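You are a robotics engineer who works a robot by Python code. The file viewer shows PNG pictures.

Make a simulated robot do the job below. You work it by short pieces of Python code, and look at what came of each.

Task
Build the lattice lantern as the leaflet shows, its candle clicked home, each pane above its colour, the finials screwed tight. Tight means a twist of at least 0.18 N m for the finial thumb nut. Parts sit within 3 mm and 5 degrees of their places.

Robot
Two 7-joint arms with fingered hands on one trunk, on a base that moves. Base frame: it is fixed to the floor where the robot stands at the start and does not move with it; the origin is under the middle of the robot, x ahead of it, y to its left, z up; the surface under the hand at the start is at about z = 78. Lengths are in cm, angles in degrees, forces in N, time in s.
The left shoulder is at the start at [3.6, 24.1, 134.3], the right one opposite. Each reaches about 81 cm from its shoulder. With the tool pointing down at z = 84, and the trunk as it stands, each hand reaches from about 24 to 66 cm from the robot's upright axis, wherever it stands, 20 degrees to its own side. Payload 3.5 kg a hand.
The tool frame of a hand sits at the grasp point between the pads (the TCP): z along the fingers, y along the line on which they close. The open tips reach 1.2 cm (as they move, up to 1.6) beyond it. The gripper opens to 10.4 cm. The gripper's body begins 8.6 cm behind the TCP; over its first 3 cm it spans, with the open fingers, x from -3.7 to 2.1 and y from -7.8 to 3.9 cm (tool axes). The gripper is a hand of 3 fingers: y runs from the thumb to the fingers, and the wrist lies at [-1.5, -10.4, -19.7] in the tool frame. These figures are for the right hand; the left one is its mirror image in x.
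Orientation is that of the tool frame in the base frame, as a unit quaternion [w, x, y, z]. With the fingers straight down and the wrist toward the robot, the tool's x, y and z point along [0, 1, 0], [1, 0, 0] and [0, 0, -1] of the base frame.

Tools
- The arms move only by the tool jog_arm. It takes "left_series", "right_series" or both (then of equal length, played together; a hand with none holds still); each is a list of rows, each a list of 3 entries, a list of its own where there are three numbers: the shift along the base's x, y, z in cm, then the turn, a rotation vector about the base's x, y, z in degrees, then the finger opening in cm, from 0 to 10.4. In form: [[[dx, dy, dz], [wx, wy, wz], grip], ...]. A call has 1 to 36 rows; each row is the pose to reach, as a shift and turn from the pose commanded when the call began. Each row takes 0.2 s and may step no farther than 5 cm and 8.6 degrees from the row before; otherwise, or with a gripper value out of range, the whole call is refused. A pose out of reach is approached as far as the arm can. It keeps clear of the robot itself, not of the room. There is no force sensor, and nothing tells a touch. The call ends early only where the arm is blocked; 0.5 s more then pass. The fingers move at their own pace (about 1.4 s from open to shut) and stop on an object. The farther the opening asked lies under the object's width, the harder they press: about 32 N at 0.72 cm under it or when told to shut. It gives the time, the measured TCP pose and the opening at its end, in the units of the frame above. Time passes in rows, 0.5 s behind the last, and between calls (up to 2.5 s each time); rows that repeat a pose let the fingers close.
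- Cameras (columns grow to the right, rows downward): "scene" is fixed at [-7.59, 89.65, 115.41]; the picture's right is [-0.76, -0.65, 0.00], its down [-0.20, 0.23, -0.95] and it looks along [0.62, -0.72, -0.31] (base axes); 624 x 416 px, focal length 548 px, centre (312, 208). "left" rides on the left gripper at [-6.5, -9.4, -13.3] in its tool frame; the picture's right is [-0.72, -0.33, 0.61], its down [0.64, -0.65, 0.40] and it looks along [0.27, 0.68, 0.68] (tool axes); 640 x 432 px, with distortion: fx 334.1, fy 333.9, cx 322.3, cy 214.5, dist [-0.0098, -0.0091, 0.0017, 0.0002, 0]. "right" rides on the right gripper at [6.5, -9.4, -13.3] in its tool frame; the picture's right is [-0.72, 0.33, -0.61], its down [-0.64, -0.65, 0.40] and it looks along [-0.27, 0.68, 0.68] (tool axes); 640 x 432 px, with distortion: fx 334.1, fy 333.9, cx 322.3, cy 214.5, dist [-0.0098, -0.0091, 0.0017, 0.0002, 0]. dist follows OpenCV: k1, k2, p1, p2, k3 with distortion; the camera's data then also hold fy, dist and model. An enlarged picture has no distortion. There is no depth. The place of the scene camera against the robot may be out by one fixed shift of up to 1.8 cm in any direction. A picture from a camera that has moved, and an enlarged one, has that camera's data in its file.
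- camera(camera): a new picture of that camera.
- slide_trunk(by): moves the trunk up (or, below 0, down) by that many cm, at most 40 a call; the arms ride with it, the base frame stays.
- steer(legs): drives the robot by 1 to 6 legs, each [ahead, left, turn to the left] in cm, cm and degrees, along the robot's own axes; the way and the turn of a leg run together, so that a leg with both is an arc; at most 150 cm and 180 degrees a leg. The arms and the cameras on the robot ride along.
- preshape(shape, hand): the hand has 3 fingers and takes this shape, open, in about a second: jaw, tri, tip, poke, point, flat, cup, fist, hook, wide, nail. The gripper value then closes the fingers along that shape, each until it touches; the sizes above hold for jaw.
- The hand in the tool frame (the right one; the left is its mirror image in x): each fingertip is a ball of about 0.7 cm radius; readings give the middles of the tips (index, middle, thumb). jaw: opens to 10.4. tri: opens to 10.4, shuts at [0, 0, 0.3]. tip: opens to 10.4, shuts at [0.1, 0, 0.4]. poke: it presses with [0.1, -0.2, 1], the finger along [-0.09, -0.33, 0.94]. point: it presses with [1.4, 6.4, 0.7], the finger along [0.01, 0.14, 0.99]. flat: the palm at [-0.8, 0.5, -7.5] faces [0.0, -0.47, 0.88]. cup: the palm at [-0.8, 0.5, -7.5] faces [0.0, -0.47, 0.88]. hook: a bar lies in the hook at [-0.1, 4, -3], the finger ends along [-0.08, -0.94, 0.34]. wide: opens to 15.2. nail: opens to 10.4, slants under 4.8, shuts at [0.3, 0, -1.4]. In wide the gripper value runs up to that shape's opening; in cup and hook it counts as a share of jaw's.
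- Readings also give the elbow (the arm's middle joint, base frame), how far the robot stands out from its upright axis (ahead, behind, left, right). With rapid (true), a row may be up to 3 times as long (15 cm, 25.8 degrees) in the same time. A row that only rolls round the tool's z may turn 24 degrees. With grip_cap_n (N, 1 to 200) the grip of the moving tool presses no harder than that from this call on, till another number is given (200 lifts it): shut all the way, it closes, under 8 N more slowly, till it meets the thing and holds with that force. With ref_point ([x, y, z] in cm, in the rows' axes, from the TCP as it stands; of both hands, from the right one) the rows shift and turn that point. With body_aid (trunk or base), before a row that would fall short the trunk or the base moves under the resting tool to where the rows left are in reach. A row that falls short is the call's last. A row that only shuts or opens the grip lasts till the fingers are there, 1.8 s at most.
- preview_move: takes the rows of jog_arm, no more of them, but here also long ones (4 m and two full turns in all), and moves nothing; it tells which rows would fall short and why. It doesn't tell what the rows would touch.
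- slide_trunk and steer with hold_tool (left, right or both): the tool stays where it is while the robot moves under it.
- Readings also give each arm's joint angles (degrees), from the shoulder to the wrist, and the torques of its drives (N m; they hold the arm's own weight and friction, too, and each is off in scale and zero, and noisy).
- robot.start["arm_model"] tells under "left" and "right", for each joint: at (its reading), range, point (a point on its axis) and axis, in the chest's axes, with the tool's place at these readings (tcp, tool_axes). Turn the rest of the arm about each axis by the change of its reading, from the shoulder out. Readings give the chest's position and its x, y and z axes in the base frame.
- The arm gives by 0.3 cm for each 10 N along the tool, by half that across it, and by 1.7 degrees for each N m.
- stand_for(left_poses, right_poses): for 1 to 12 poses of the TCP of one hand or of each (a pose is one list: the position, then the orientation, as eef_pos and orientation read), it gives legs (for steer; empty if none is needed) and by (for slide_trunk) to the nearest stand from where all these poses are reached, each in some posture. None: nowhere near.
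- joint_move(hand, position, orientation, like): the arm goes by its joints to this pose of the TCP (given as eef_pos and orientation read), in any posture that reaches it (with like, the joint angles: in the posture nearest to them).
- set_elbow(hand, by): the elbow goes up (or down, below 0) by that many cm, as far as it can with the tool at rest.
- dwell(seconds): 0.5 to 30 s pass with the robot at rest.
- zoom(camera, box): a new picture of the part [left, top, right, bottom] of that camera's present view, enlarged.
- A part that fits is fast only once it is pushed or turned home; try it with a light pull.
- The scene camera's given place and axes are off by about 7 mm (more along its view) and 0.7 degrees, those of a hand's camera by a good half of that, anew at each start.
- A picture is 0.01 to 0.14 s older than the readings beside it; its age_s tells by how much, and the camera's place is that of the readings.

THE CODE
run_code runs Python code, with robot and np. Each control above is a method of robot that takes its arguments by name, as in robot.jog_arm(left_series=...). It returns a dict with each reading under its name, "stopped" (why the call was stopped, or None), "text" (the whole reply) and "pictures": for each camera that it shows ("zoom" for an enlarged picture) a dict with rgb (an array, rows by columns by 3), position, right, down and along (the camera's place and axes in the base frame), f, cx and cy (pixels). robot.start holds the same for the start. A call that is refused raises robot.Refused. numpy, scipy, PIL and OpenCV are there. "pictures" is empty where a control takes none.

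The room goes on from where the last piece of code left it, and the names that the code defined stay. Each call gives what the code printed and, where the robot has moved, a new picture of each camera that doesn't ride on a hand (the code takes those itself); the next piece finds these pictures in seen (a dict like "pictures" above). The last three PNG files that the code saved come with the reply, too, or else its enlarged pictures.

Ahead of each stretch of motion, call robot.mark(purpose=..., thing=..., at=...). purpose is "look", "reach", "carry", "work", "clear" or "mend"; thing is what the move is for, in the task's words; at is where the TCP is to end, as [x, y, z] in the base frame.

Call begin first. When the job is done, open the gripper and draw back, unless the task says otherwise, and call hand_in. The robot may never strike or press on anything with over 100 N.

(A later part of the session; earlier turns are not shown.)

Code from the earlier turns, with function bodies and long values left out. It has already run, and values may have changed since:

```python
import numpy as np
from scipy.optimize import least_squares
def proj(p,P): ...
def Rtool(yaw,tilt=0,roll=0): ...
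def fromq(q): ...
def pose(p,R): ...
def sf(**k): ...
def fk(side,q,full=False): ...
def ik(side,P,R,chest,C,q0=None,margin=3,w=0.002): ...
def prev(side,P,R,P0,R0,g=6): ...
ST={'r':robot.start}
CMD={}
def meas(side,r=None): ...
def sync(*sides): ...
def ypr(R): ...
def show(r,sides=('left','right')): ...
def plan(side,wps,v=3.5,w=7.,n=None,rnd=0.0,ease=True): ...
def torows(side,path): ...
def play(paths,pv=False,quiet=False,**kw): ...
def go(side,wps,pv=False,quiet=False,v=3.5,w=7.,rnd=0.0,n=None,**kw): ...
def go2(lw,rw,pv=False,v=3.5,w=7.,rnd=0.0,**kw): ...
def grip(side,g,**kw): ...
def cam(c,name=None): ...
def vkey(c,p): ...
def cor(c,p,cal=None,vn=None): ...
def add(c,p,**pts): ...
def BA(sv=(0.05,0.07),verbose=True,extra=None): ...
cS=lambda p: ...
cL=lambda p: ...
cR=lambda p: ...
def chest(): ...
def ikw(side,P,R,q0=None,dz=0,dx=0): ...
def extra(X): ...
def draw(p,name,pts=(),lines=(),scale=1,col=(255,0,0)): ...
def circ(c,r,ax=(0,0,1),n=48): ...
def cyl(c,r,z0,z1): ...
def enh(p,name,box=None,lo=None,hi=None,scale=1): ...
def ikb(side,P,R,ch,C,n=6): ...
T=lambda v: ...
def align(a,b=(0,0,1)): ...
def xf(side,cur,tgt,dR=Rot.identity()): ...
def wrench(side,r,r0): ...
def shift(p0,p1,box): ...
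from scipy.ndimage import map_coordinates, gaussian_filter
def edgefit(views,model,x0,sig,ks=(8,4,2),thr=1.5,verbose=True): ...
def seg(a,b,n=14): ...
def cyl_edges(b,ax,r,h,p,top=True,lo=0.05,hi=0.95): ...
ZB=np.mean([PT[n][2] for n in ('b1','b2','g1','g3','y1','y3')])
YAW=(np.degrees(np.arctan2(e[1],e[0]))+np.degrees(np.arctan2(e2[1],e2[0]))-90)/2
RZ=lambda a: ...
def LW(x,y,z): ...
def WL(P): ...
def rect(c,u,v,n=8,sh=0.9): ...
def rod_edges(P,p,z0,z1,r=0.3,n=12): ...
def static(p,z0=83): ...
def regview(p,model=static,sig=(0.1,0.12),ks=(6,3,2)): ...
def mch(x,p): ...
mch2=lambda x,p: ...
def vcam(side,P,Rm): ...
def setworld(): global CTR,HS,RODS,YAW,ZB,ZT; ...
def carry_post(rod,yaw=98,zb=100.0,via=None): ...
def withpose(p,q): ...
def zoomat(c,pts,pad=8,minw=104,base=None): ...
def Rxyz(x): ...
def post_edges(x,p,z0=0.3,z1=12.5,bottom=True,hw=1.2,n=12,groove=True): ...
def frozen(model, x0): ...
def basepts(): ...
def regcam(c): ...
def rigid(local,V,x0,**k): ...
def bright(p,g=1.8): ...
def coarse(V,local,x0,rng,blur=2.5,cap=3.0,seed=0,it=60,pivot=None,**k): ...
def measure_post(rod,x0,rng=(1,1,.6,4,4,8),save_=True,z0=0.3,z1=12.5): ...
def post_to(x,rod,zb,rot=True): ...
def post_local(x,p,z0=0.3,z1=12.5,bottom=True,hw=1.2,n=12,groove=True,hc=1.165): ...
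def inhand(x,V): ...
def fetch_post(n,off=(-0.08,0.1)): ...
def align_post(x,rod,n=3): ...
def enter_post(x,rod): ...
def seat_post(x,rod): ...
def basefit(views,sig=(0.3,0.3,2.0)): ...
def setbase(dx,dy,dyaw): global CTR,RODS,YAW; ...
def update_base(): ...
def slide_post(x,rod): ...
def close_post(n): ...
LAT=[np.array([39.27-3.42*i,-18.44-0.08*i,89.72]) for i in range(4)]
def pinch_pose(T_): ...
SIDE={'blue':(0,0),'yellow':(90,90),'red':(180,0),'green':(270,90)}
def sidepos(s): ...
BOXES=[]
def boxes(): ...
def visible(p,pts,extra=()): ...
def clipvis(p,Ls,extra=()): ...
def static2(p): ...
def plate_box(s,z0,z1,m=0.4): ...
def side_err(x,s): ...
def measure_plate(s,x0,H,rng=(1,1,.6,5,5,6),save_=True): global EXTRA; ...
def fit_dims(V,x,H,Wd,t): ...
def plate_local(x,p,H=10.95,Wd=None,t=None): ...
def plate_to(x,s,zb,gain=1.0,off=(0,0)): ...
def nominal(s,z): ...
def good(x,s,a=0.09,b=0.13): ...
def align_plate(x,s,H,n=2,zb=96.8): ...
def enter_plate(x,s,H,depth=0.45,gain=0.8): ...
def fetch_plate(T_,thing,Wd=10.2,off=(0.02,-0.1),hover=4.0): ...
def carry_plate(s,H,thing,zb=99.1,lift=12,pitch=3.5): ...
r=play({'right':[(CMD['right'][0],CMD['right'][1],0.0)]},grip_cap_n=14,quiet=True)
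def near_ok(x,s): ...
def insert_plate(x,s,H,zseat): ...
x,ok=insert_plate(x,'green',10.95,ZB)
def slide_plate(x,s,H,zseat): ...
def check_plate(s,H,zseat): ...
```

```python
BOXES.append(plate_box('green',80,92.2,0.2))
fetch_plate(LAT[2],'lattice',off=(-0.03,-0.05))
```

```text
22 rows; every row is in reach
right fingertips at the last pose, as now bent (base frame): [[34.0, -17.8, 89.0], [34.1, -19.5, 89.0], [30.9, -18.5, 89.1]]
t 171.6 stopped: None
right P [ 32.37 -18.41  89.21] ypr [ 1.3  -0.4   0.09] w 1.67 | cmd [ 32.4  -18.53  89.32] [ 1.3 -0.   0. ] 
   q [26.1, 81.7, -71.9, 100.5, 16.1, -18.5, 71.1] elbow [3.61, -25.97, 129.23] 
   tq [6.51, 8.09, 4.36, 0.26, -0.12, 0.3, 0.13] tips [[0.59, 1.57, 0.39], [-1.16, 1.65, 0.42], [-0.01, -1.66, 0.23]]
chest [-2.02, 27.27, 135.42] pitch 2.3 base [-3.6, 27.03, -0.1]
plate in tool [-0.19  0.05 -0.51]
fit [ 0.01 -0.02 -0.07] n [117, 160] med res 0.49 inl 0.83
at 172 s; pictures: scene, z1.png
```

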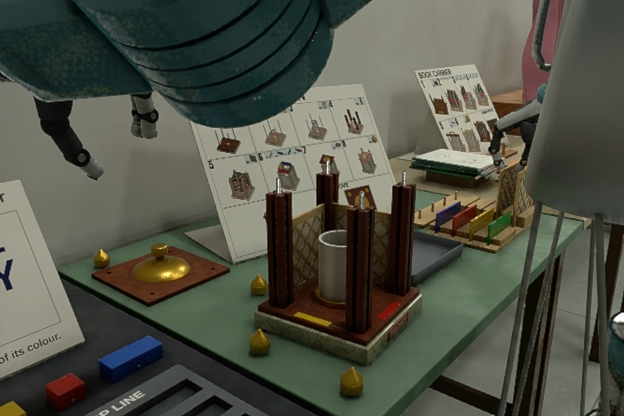

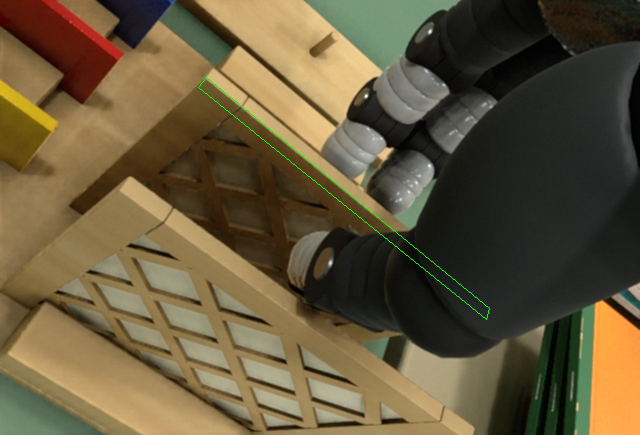

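```python
r=play({'right':[(CMD['right'][0],CMD['right'][1],0.0)]},grip_cap_n=14,quiet=True); print(r['right_width'],r['right_fingertips'])
x,V=carry_plate('yellow',10.95,'lattice',zb=99.0)
```

```text
0.03 [[0.78, 0.45, 0.37], [-1.08, 0.56, 0.34], [0.03, -0.73, 0.31]]
23 rows; every row is in reach
right fingertips at the last pose, as now bent (base frame): [[31.9, 41.1, 109.2], [33.7, 41.5, 109.3], [32.8, 40.0, 109.2]]
t 178.2 stopped: None
right P [ 32.73  40.54 109.45] ypr [98.26  3.45  0.1 ] w 0.0 | cmd [ 32.58  40.67 109.55] [98.19  3.5   0.  ] 
   q [67.2, 5.3, -72.6, 90.4, 78.6, -65.7, -21.6] elbow [27.71, 3.21, 123.08] 
   tq [16.8, -2.59, 5.13, 2.01, 0.14, 0.86, 0.13] tips [[0.47, 0.53, 0.34], [-1.21, 0.62, 0.35], [0.03, -0.73, 0.31]]
chest [-2.03, 27.25, 135.35] pitch 2.3 base [-3.6, 27.02, -0.1]
fit [-0.04  0.2   0.07 -0.13  0.    0.17] n [134] med res 0.25 inl 0.97
fit [-0.45 -0.14  0.02 -0.   -0.21  0.5 ] n [161] med res 0.34 inl 0.89
coarse [32.94 40.33 99.1  -1.25 -0.04 99.06] 0.85
fit [32.93 40.35 99.09 -1.2  -0.11 98.59] n [75, 73, 80, 20, 21, 10, 16, 41] med res 0.28 inl 0.88
>> {'across': np.float64(-0.358), 'along': np.float64(-0.157), 'z': np.float64(99.09), 'inplane': np.float64(0.04), 'lean': np.float64(1.2), 'yaw': np.float64(1.2)}
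at 178 s; pictures: scene, z1.png, z2.png
```

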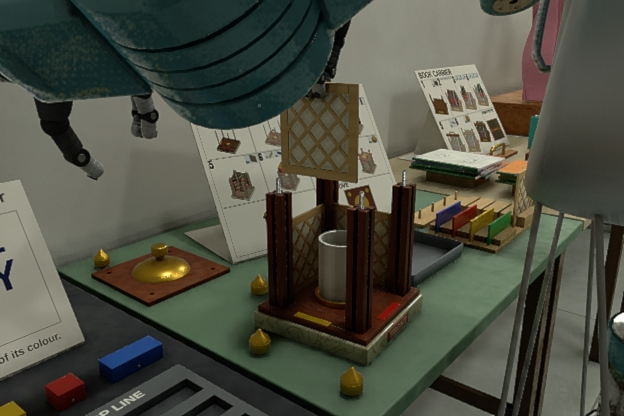

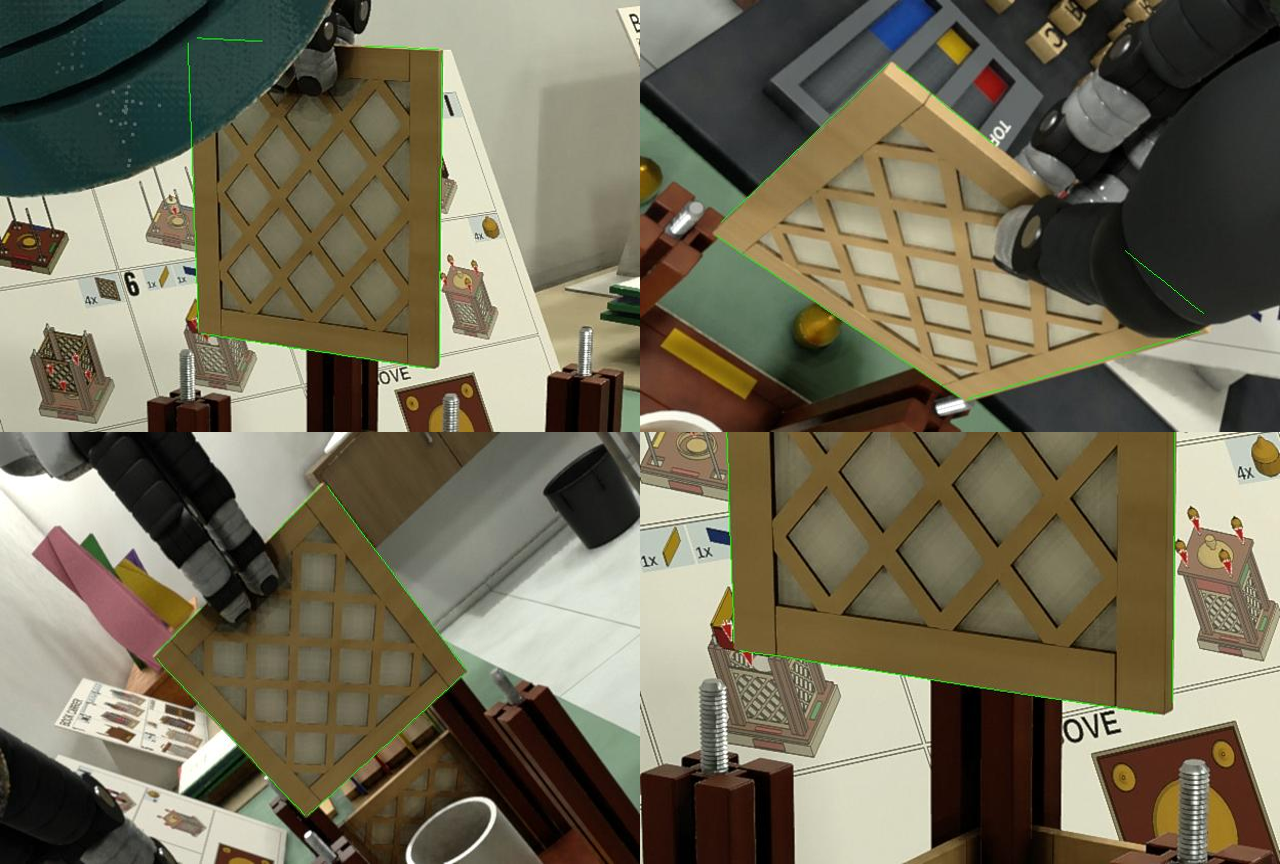

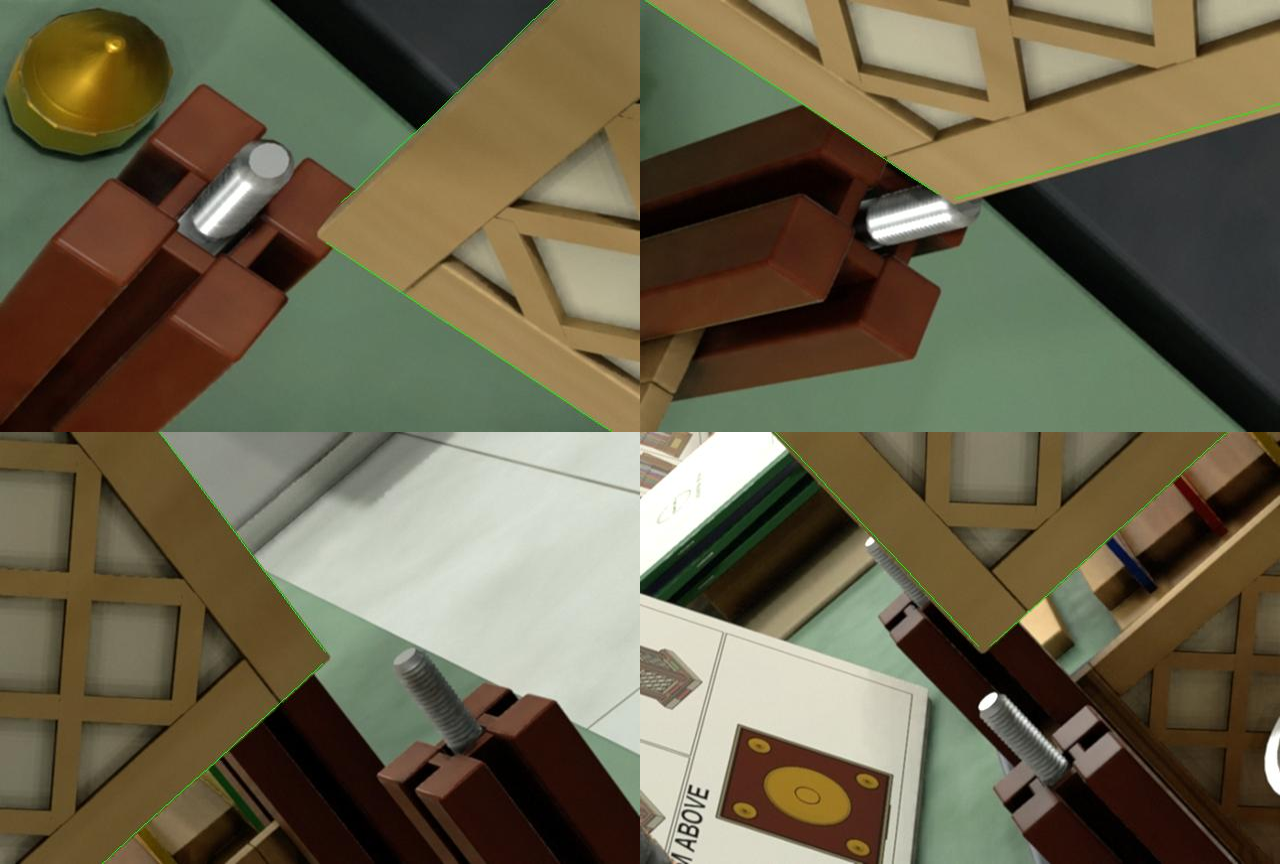

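```python
import inspect
_ls=least_squares
def edgefit(views,model,x0,sig,ks=(8,4,2),thr=1.5,verbose=True):
    ims=[gaussian_filter(np.asarray(p['rgb']).astype(float),(0.8,0.8,0)) for p in views]
    x=np.array(x0,float); x0=np.array(x0,float); sig=np.array(sig,float); keep=[i for i,p in enumerate(views) if len(model(x,p))]
    views=[views[i] for i in keep]; ims=[ims[i] for i in keep]
    for k in ks:
        M=[]
        for p,im in zip(views,ims):
            Ls=model(x,p); uv=np.vstack([proj(p,L) for L in Ls]); tg=np.vstack([np.gradient(proj(p,L),axis=0) for L in Ls])
            n=np.c_[-tg[:,1],tg[:,0]]; n/=np.linalg.norm(n,axis=1)[:,None]+1e-9
            s=np.arange(-k-1,k+1.01,0.25); pts=uv[:,None]+s[None,:,None]*n[:,None]; t=np.c_[n[:,1],-n[:,0]]
            prof=np.mean([np.stack([map_coordinates(im[...,c],[pts[...,1]+o*t[:,1:2],pts[...,0]+o*t[:,0:1]],order=1,mode='nearest') for c in range(3)],-1) for o in (-2,-1,0,1,2)],0)
            g=np.linalg.norm(prof[:,4:]-prof[:,:-4],axis=-1); ss=s[2:-2]; j=(g*np.exp(-0.5*(ss/(1.2*k))**2)).argmax(1); H,Wd=im.shape[:2]
            ok=(g[np.arange(len(j)),j]>thr)&(j>0)&(j<len(ss)-1)&(uv[:,0]>2)&(uv[:,0]<Wd-3)&(uv[:,1]>2)&(uv[:,1]<H-3)
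            M.append((uv+ss[j][:,None]*n,n,ok))
        def f(x):
            res=[np.tile((x-x0)/sig/6,36)]
            for p,(m,n,ok) in zip(views,M):
                uv=proj(p,np.vstack(model(x,p))); res.append((((uv-m)*n).sum(1))[ok])
            return np.concatenate(res)
        s=least_squares(f,x,loss='cauchy',f_scale=1.0,x_scale=sig); x=s.x
    e=np.abs(s.fun[36*len(x):])
    if verbose: print('fit',x,'n',[int(m[2].sum()) for m in M],'med res',np.median(e).round(2),'inl',np.mean(e<1.2).round(2))
    return x
def regcam(c):
    base=cam(c); w=zoomat(c,basepts(),base=base); return base,regview(w,static2,sig=(0.06,0.06))
x,V=measure_plate('yellow',x,10.95,rng=(.3,.3,.3,1,1,1),save_=False)
x,ok=insert_plate(x,'yellow',10.95,ZB)
```

```text
fit [-0.05  0.12  0.05 -0.   -0.    0.08] n [135] med res 0.28 inl 0.96
fit [-0.08 -0.07  0.02 -0.04 -0.03  0.02] n [159] med res 0.51 inl 0.89
coarse [32.93 40.39 99.11 -1.14 -0.12 98.76] 0.85
fit [32.93 40.39 99.1  -0.79 -0.12 98.62] n [77, 68, 80, 20, 21, 10, 23, 42] med res 0.28 inl 0.93
>> {'across': np.float64(-0.324), 'along': np.float64(-0.158), 'z': np.float64(99.1), 'inplane': np.float64(-0.02), 'lean': np.float64(0.8), 'yaw': np.float64(1.23)}
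fit [ 0.02  0.08  0.05 -0.03  0.    0.03] n [131] med res 0.27 inl 0.93
fit [-0.07 -0.07  0.02 -0.04 -0.03  0.01] n [154] med res 0.41 inl 0.94
coarse [32.62 40.64 96.86 -0.89  0.17 98.1 ] 0.87
fit [32.62 40.68 96.89 -0.04  0.18 98.16] n [76, 68, 79, 20, 21, 20, 24, 42] med res 0.49 inl 0.87
>> {'across': np.float64(0.009), 'along': np.float64(0.108), 'z': np.float64(96.89), 'inplane': np.float64(0.18), 'lean': np.float64(0.01), 'yaw': np.float64(0.76)}
F [-0.7  1.5  0.4]
fit [-0.11  0.03 -0.01 -0.06  0.02  0.06] n [129] med res 0.27 inl 0.97
fit [-0.08 -0.05  0.03 -0.04 -0.03  0.01] n [156] med res 0.45 inl 0.94
coarse [32.63 40.66 95.97 -1.16  0.28 97.45] 0.87
fit [32.69 40.69 96.02 -0.32 -0.11 97.63] n [71, 68, 76, 18, 20, 19, 23, 37] med res 0.46 inl 0.87
>> {'across': np.float64(0.008), 'along': np.float64(0.038), 'z': np.float64(96.02), 'inplane': np.float64(-0.06), 'lean': np.float64(0.33), 'yaw': np.float64(0.24)}
entered True
at 181 s; pictures: scene, z1.png, z2.png
```

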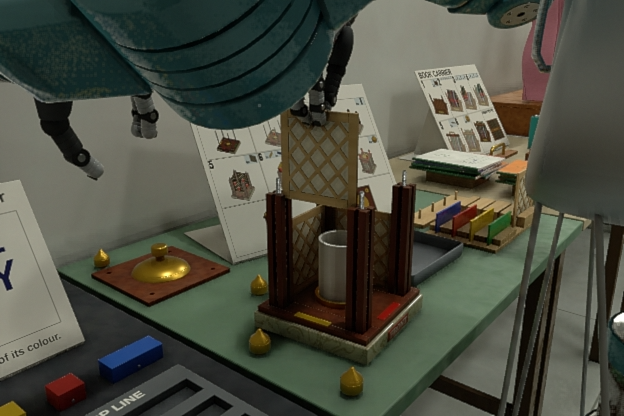

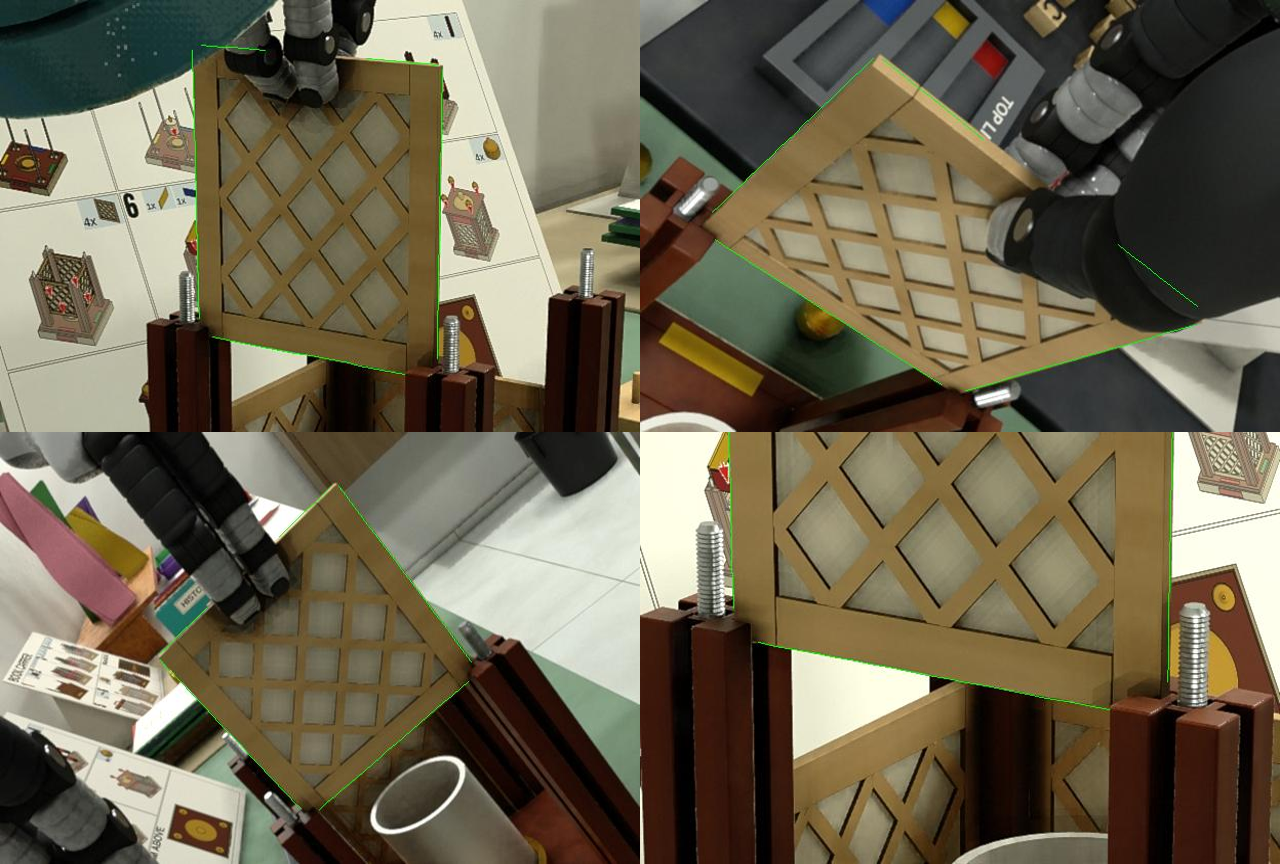

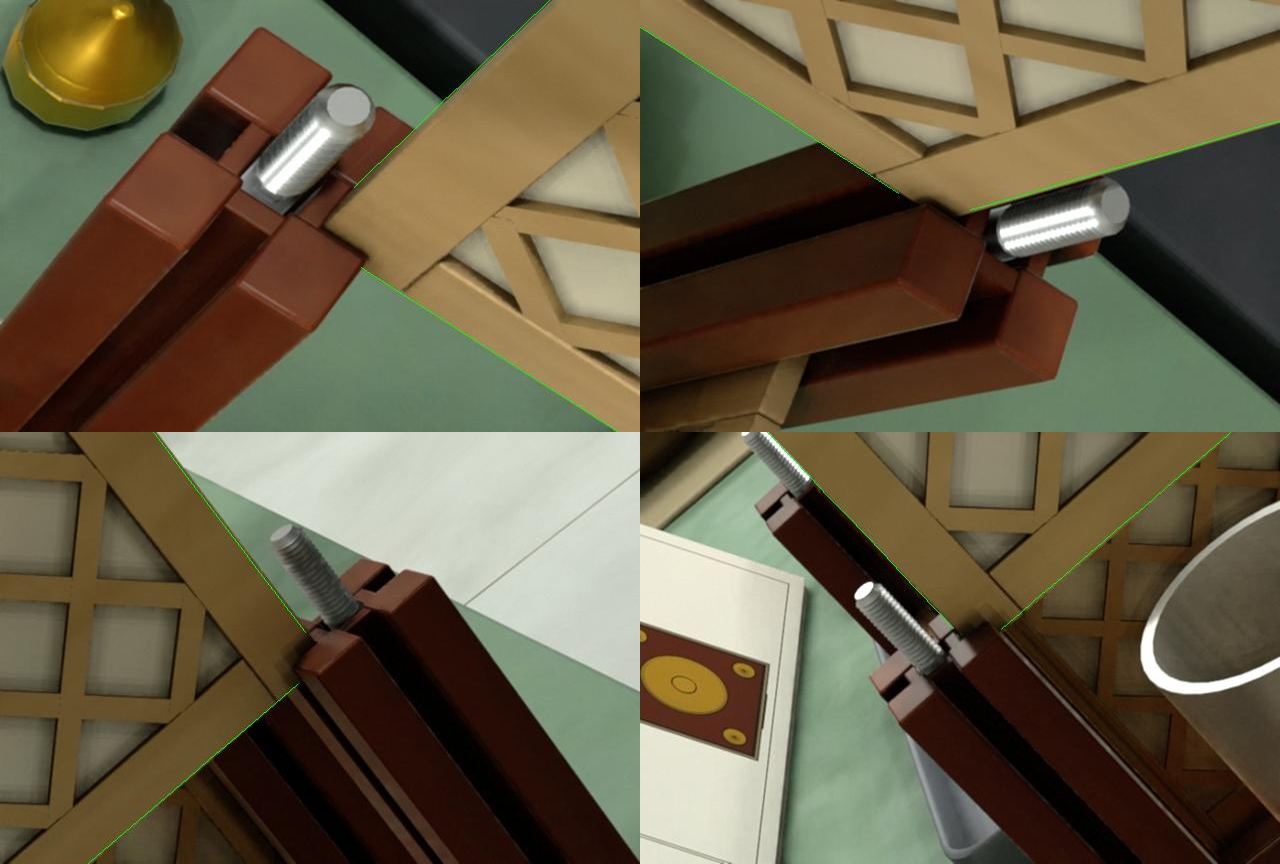

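```python
ok=slide_plate(x,'yellow',10.95,ZB); print(ok)
```

```text
dev [ 0.   -0.09 -0.  ] None
F [ 0.4  2.2 -3.6] dev [0.14 0.03 0.24]
fit [-0.04  0.01  0.16 -0.03  0.02  0.05] n [125] med res 0.26 inl 0.9
True
at 184 s; pictures: scene, z1.png, z2.png
```

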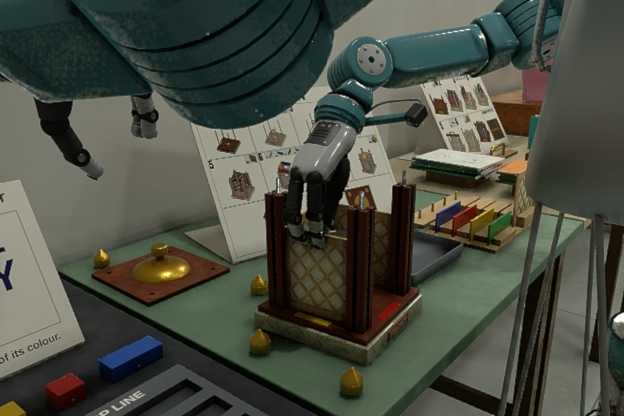

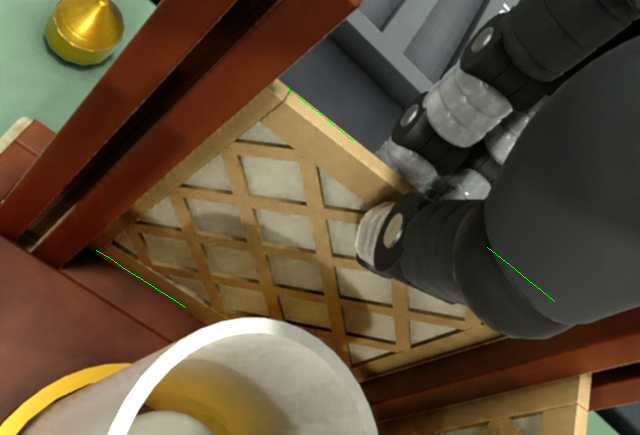

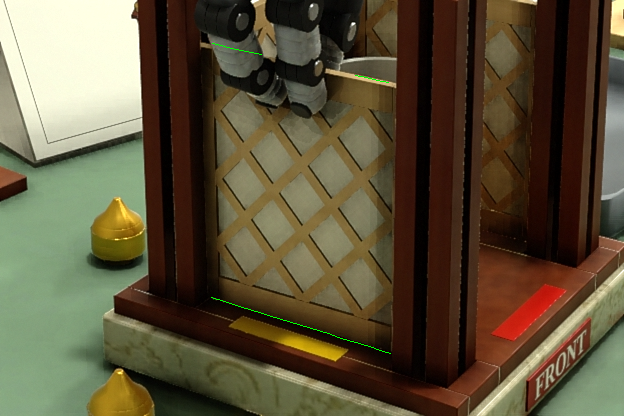

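```python
BOXES.append(plate_box('yellow',80,92.2,0.2))
fetch_plate(LAT[3],'lattice',off=(0.0,-0.08))
P,R=CMD['right']
for pt in (3.5,):
    Rt=Rtool(YAW+0.8,pt); T_=sidepos('red')+[0,0,109.55]
    go('right',[(P+[0,0,12],R,None,3.0),([29,20,110.7],Rtool(5,pt),None,4.2),(T_,Rt,None,3.2),(T_-[0,0,17.7],Rt,None,3.2)],pv=True,rnd=0.8)
```

```text
24 rows; every row is in reach
right fingertips at the last pose, as now bent (base frame): [[30.7, -17.9, 89.0], [30.7, -19.7, 89.0], [27.5, -18.6, 89.1]]
t 190.7 stopped: None
right P [ 29.13 -18.61  89.34] ypr [ 1.13  0.32 -0.  ] w 1.71 | cmd [ 29.01 -18.64  89.32] [ 1.3 -0.   0. ] 
   q [25.8, 86.0, -77.5, 105.0, -3.6, -18.3, 91.5] elbow [2.5, -26.71, 130.96] 
   tq [6.68, 8.62, 3.46, 0.55, -0.02, -0.01, 0.07] tips [[0.6, 1.56, 0.41], [-1.22, 1.61, 0.39], [0.03, -1.65, 0.32]]
chest [-2.04, 27.26, 135.39] pitch 2.3 base [-3.6, 27.03, -0.1]
plate in tool [-0.07 -0.12 -0.38]
fit [ 0.02 -0.    0.11] n [112, 161] med res 0.5 inl 0.85
base moved [-0.    0.02  0.14] now [33.47 34.97 98.3 ] 7.54
25 rows; right hand would fall short: row 9, 10, 11, 12, 13, 14, 15, 16, 17, 18, 19, 20, 21, 22, 23 (row 9: joint 4 at its end (1 is at the shoulder); short by 3.5 cm and 0.0 degrees; another posture of the arm reaches the last pose; with body_aid the robot looks for a place from which the rows are in reach)
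right fingertips at the last pose, as now bent (base frame): [[29.3, 35.1, 91.6], [29.6, 33.3, 91.6], [26.3, 34.0, 91.5]]
at 191 s; pictures: scene, z1.png
```

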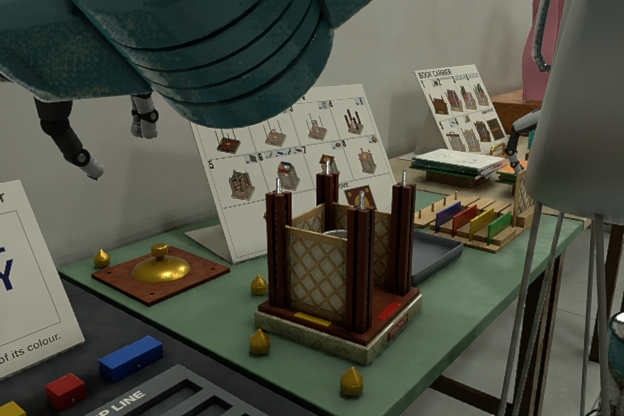

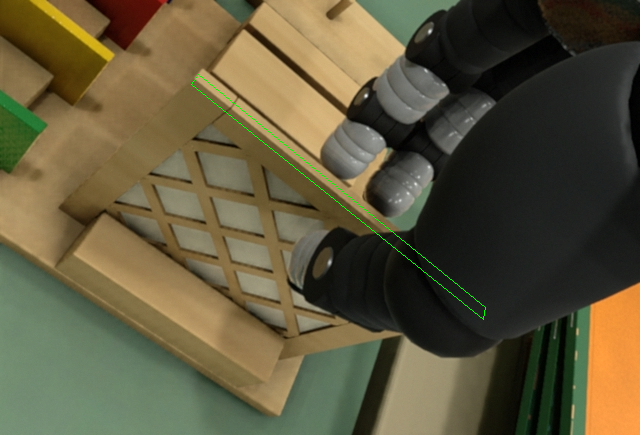

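```python
P,R=CMD['right']; Rt=Rtool(YAW+0.8,3.5); T_=sidepos('red')+[0,0,109.55]
def pv_(wps): 
    p=plan('right',wps,3.5,8,None,0.8); r=robot.preview_move(right_series=torows('right',p[:36])); print(len(p),r['text'].split('\n')[0])
pv_([(P+[0,0,7],R,None,3.0),([37,0,104],R,None,4),([38,20,110.7],Rtool(8,3),None,4.2),([33,32,110.3],Rt,None,4.2),(T_,Rt,None,3.2),(T_-[0,0,17.7],Rt,None,3.2)])
pv_([(P+[0,0,7],R,None,3.0),([35,0,102],R,None,4),([35,20,110.7],Rtool(25,3),None,4.2),(T_,Rt,None,3.2),(T_-[0,0,17.7],Rt,None,3.2)])
pv_([(P+[0,0,7],R,None,3.0),([35,0,102],R,None,4),([36,20,110.7],Rtool(25,3),None,4.2),(T_+[3,0,0],Rt,None,3.2)])
pv_([(P+[0,0,7],R,None,3.0),([35,0,102],R,None,4),([36,20,110.7],Rtool(25,3),None,4.2),(T_+[1.5,0,0],Rt,None,3.2)])
```

```text
25 right hand would fall short: row 19, 20, 21, 22, 23, 24, 25 (row 19: the arm would meet the robot's body; short by 0.4 cm and 0.0 degrees; another posture of the arm reaches the last pose; with body_aid the robot looks for a place from which the rows are in reach)
25 right hand would fall short: row 19, 20, 21, 22, 23, 24, 25 (row 19: the arm would meet the robot's body; short by 1.5 cm and 2.0 degrees; another posture of the arm reaches the last pose; with body_aid the robot looks for a place from which the rows are in reach)
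19 every row is in reach
19 every row is in reach
at 191 s; pictures: scene
```

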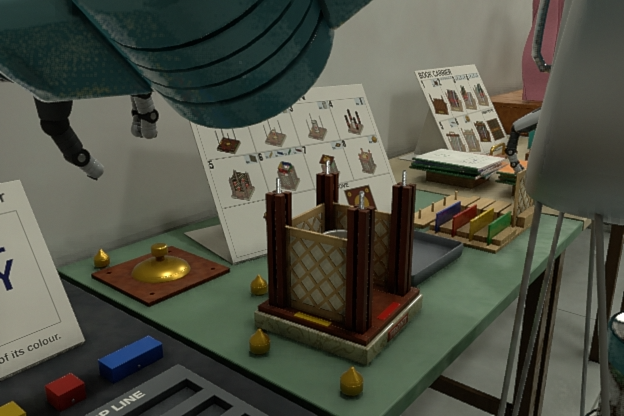

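```python
for dx in (2.5,3.5):
    Ts=T_+[dx,0,0]
    pv_([(P+[0,0,7],R,None,3.0),([37,0,104],R,None,4),([38,20,110.7],Rtool(8,3),None,4.2),(Ts,Rtool(YAW+0.8,5),None,3.2),(Ts-[0,0,17.7],Rtool(YAW+0.8,5),None,3.2)])
    pv_([(P+[0,0,7],R,None,3.0),([37,0,100],R,None,4),([37,20,104],Rtool(8,3),None,4.2),(Ts-[0,0,7],Rtool(YAW+0.8,5),None,3.2),(Ts-[0,0,13.7],Rtool(YAW+0.8,5),None,3.2)])
```

```text
25 every row is in reach
21 every row is in reach
25 every row is in reach
21 every row is in reach
at 191 s; pictures: scene
```

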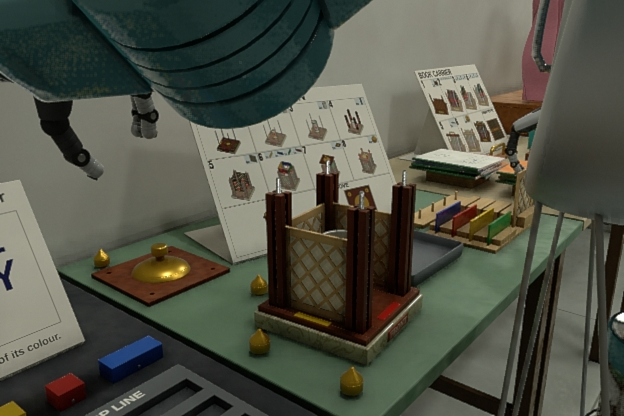

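```python
r=play({'right':[(CMD['right'][0]+[-0.08,0,0],CMD['right'][1],0.0)]},grip_cap_n=14,quiet=True); print(r['right_width'],r['right_fingertips'])
P,R=CMD['right']; Rt=Rtool(YAW+0.3,3.8); T_=sidepos('red')+Rt.apply([0.15,0,0]); T_[2]=109.65
robot.mark(purpose='carry',thing='lattice',at=[T_[0],T_[1],91.9])
wps=[(P+[0,0,3],R,None,1.5),(P+[0,0,8],R,None,3.0),([37,0,105],R,None,4),([38,19,110.9],Rtool(8,3),None,4.2),(T_+[3,0,0],Rt,None,3.2)]
r=go('right',wps,pv=True,rnd=0.8)
if 'every row' in r['text']:
    go('right',wps,rnd=0.8,quiet=True)
    r=robot.steer(legs=[[-3,0,0]]); ST['r']=r; sync(); show(r)
    P,R=meas('right')
    x,V=measure_plate('red',[P[0],P[1]-0.15,99.1,0,0,YAW],10.95,rng=(1.2,1.2,.7,7,7,6))
```

```text
0.15 [[0.53, 0.55, 0.26], [-0.92, 0.48, 0.39], [-0.01, -0.84, 0.24]]
21 rows; every row is in reach
right fingertips at the last pose, as now bent (base frame): [[31.2, 35.1, 109.4], [31.5, 33.5, 109.3], [29.9, 34.3, 109.4]]
t 198.2 stopped: None
left P [ 36.66  61.58 105.03] ypr [-85.09  24.99   0.09] w 4.95 | cmd [ 36.66  61.58 105.03] [-85.09  24.99   0.09] 
   q [29.3, 42.6, -3.2, 68.1, 102.2, -100.5, -86.2] elbow [9.73, 71.65, 117.05] 
   tq [10.25, 7.54, 3.98, 2.97, 0.87, -0.09, 0.07] tips [[-0.59, 3.19, 0.34], [1.08, 3.13, 0.4], [-0.01, -3.2, 0.32]]
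right P [ 28.04  34.35 109.74] ypr [ 7.87  3.57 -0.08] w 0.01 | cmd [ 28.04  34.35 109.74] [ 7.87  3.57 -0.08] 
   q [69.8, 2.1, -87.3, 118.0, 29.1, -108.9, 93.9] elbow [25.11, 4.95, 123.82] 
   tq [14.61, -3.04, 4.8, 1.19, -0.44, 0.06, 0.11] tips [[0.52, 0.49, 0.29], [-0.92, 0.48, 0.39], [0.0, -0.83, 0.34]]
chest [-4.81, 27.19, 135.48] pitch 2.3 base [-6.46, 27.63, 0.1]
fit [-0.08 -0.05  0.15 -0.    0.01 -0.05] n [188] med res 0.43 inl 0.91
fit [-0.01 -0.07  0.06 -0.06 -0.06 -0.02] n [170] med res 0.31 inl 0.92
coarse [27.75 34.29 99.25 -0.35  1.1   7.44] 0.82
fit [27.75 34.32 99.2  -0.08  1.16  7.4 ] n [79, 76, 76, 26, 41, 26, 47, 41] med res 0.48 inl 0.82
>> {'across': np.float64(0.026), 'along': np.float64(0.104), 'z': np.float64(99.2), 'inplane': np.float64(0.08), 'lean': np.float64(1.16), 'yaw': np.float64(-0.14)}
at 198 s; pictures: scene, z1.png, z2.png
```

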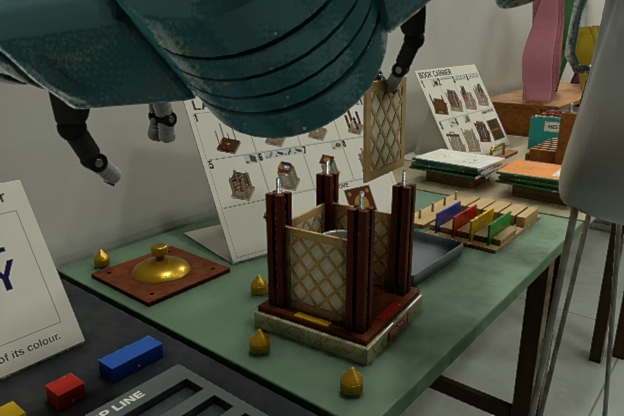

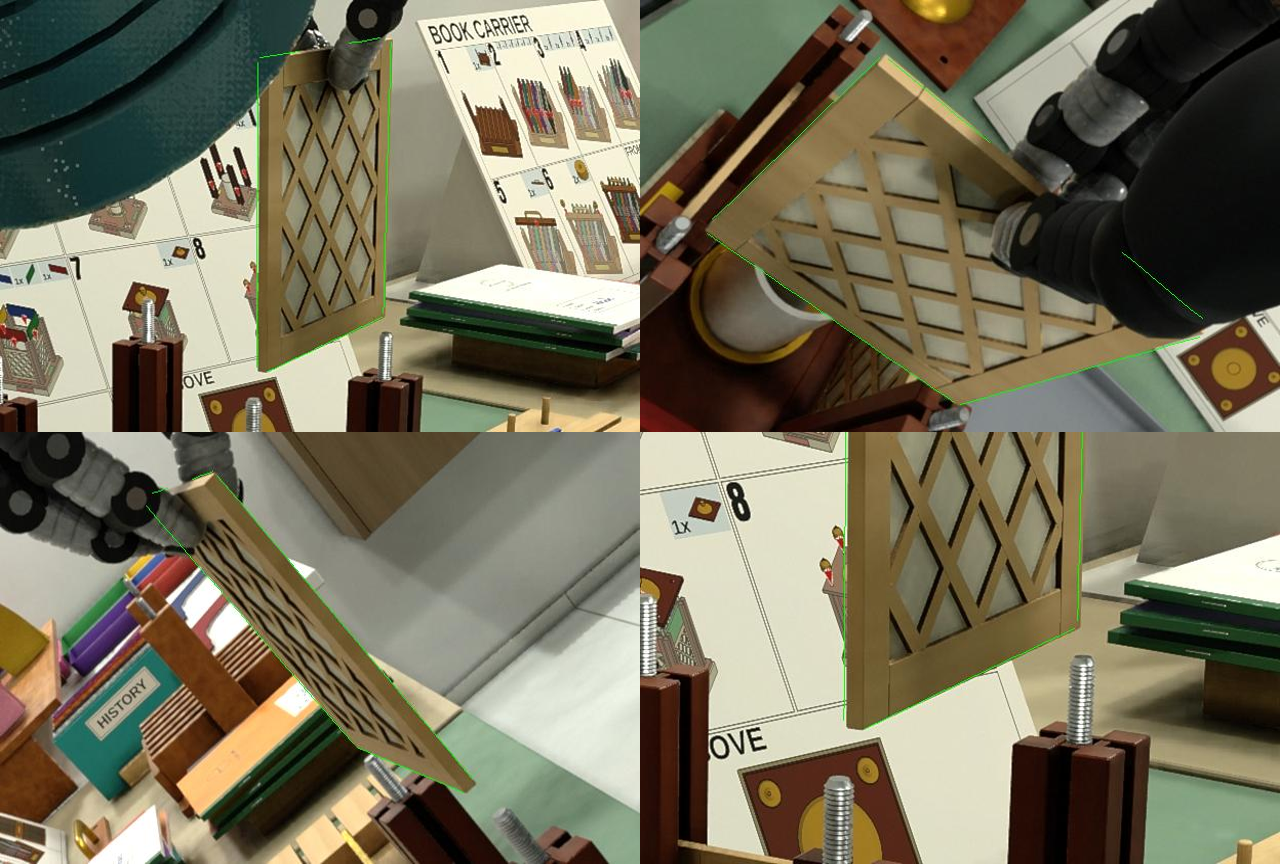

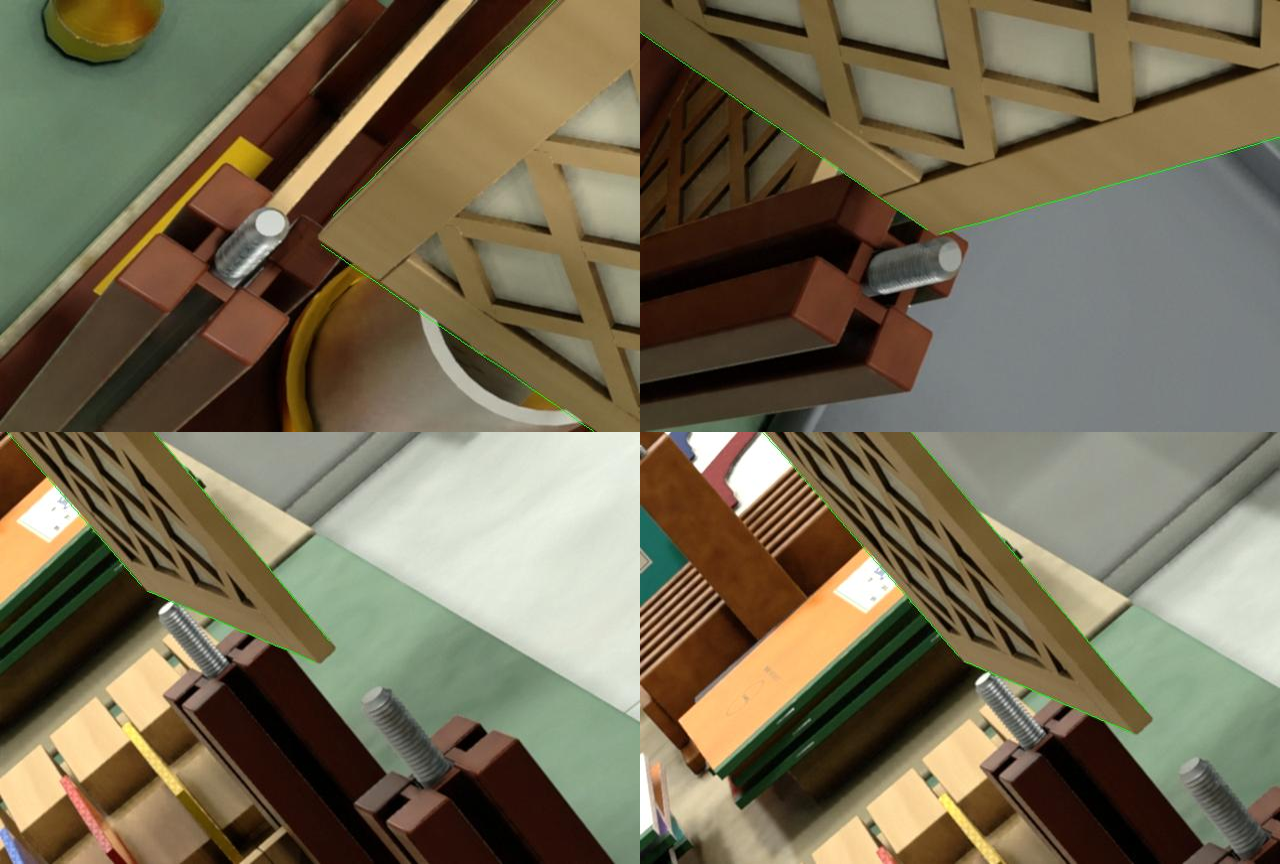

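```python
x,ok=insert_plate(x,'red',10.95,ZB)
P,R=CMD['right']; pv_([(P-[0,0,15],R,None,1.8)])
```

```text
fit [-0.03 -0.01  0.19 -0.05 -0.02 -0.03] n [178] med res 0.45 inl 0.88
fit [ 0.06 -0.07  0.03 -0.06 -0.03  0.06] n [167] med res 0.28 inl 0.96
coarse [27.7  34.39 96.69  0.92  0.21  7.34] 0.84
fit [27.71 34.29 96.76  0.22  0.07  7.36] n [73, 75, 73, 26, 39, 26, 49, 42] med res 0.3 inl 0.9
>> {'across': np.float64(-0.022), 'along': np.float64(0.078), 'z': np.float64(96.76), 'inplane': np.float64(0.22), 'lean': np.float64(0.04), 'yaw': np.float64(-0.17)}
F [-0.1 -0.8  0.2]
fit [-0.12  0.06  0.12  0.05  0.03 -0.07] n [174] med res 0.5 inl 0.86
fit [ 0.07 -0.08  0.03 -0.06 -0.02  0.05] n [166] med res 0.28 inl 0.96
coarse [27.71 34.29 96.21  0.01  0.11  7.47] 0.83
fit [27.72 34.25 96.18 -0.08  0.06  7.41] n [71, 73, 71, 25, 36, 25, 48, 38] med res 0.45 inl 0.88
>> {'across': np.float64(-0.017), 'along': np.float64(0.043), 'z': np.float64(96.18), 'inplane': np.float64(-0.07), 'lean': np.float64(0.07), 'yaw': np.float64(-0.13)}
entered True
10 every row is in reach
at 201 s; pictures: scene, z1.png, z2.png
```

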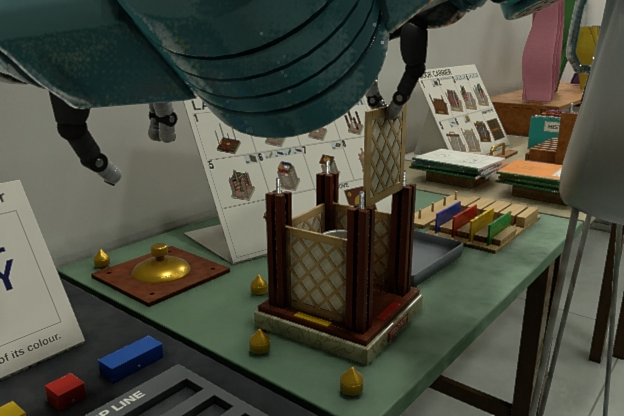

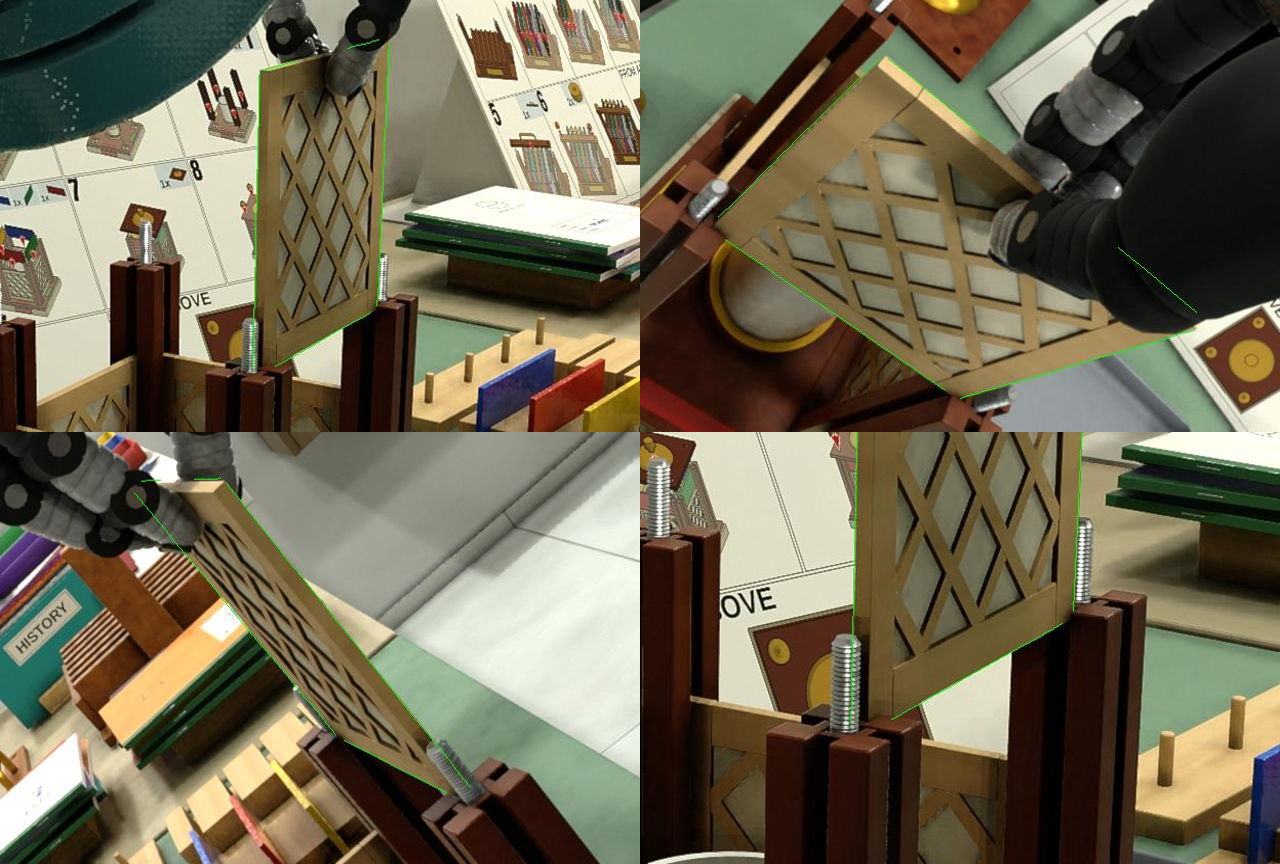

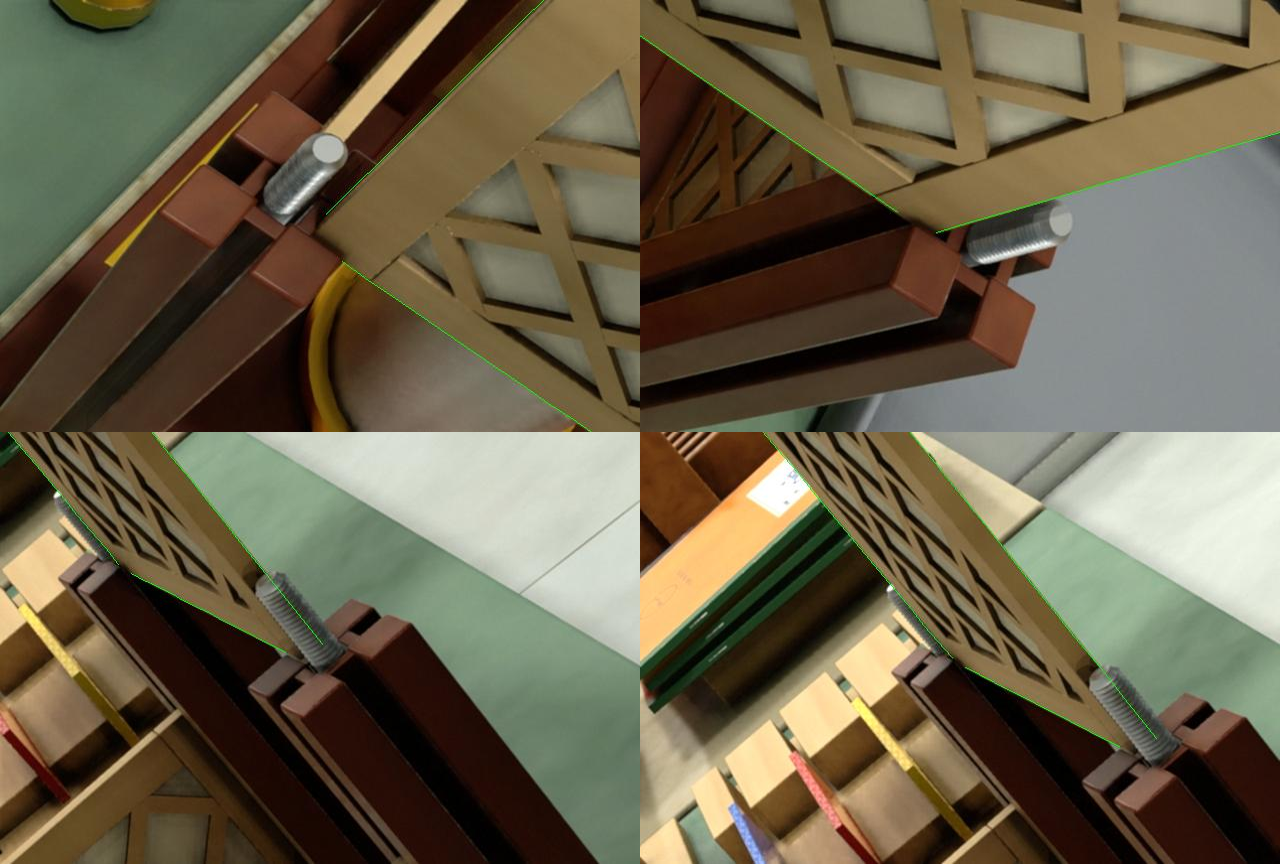

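```python
ok=slide_plate(x,'red',10.95,ZB); print(ok); show(ST['r'],('right',))
```

```text
dev [-0.03  0.09  0.06] None
F [ 0.1  2.2 -4.6] dev [0.02 0.04 0.22]
fit [-0.13 -0.01  0.2  -0.03  0.01  0.01] n [167] med res 0.3 inl 0.9
True
t 204.4 stopped: None
right P [27.89 34.2  91.78] ypr [8.36 4.8  0.06] w 0.01 | cmd [27.87 34.16 91.56] [ 8.15  4.64 -0.34] 
   q [55.5, 3.7, -105.9, 99.4, 8.7, -87.3, 100.3] elbow [20.62, 3.92, 116.7] 
   tq [11.46, -3.31, 3.53, 1.71, -0.09, 0.2, 0.08] tips [[0.52, 0.49, 0.29], [-0.92, 0.48, 0.39], [0.0, -0.83, 0.34]]
chest [-5.03, 27.29, 135.46] pitch 2.2 base [-6.48, 27.62, 0.1]
at 204 s; pictures: scene, z1.png, z2.png
```

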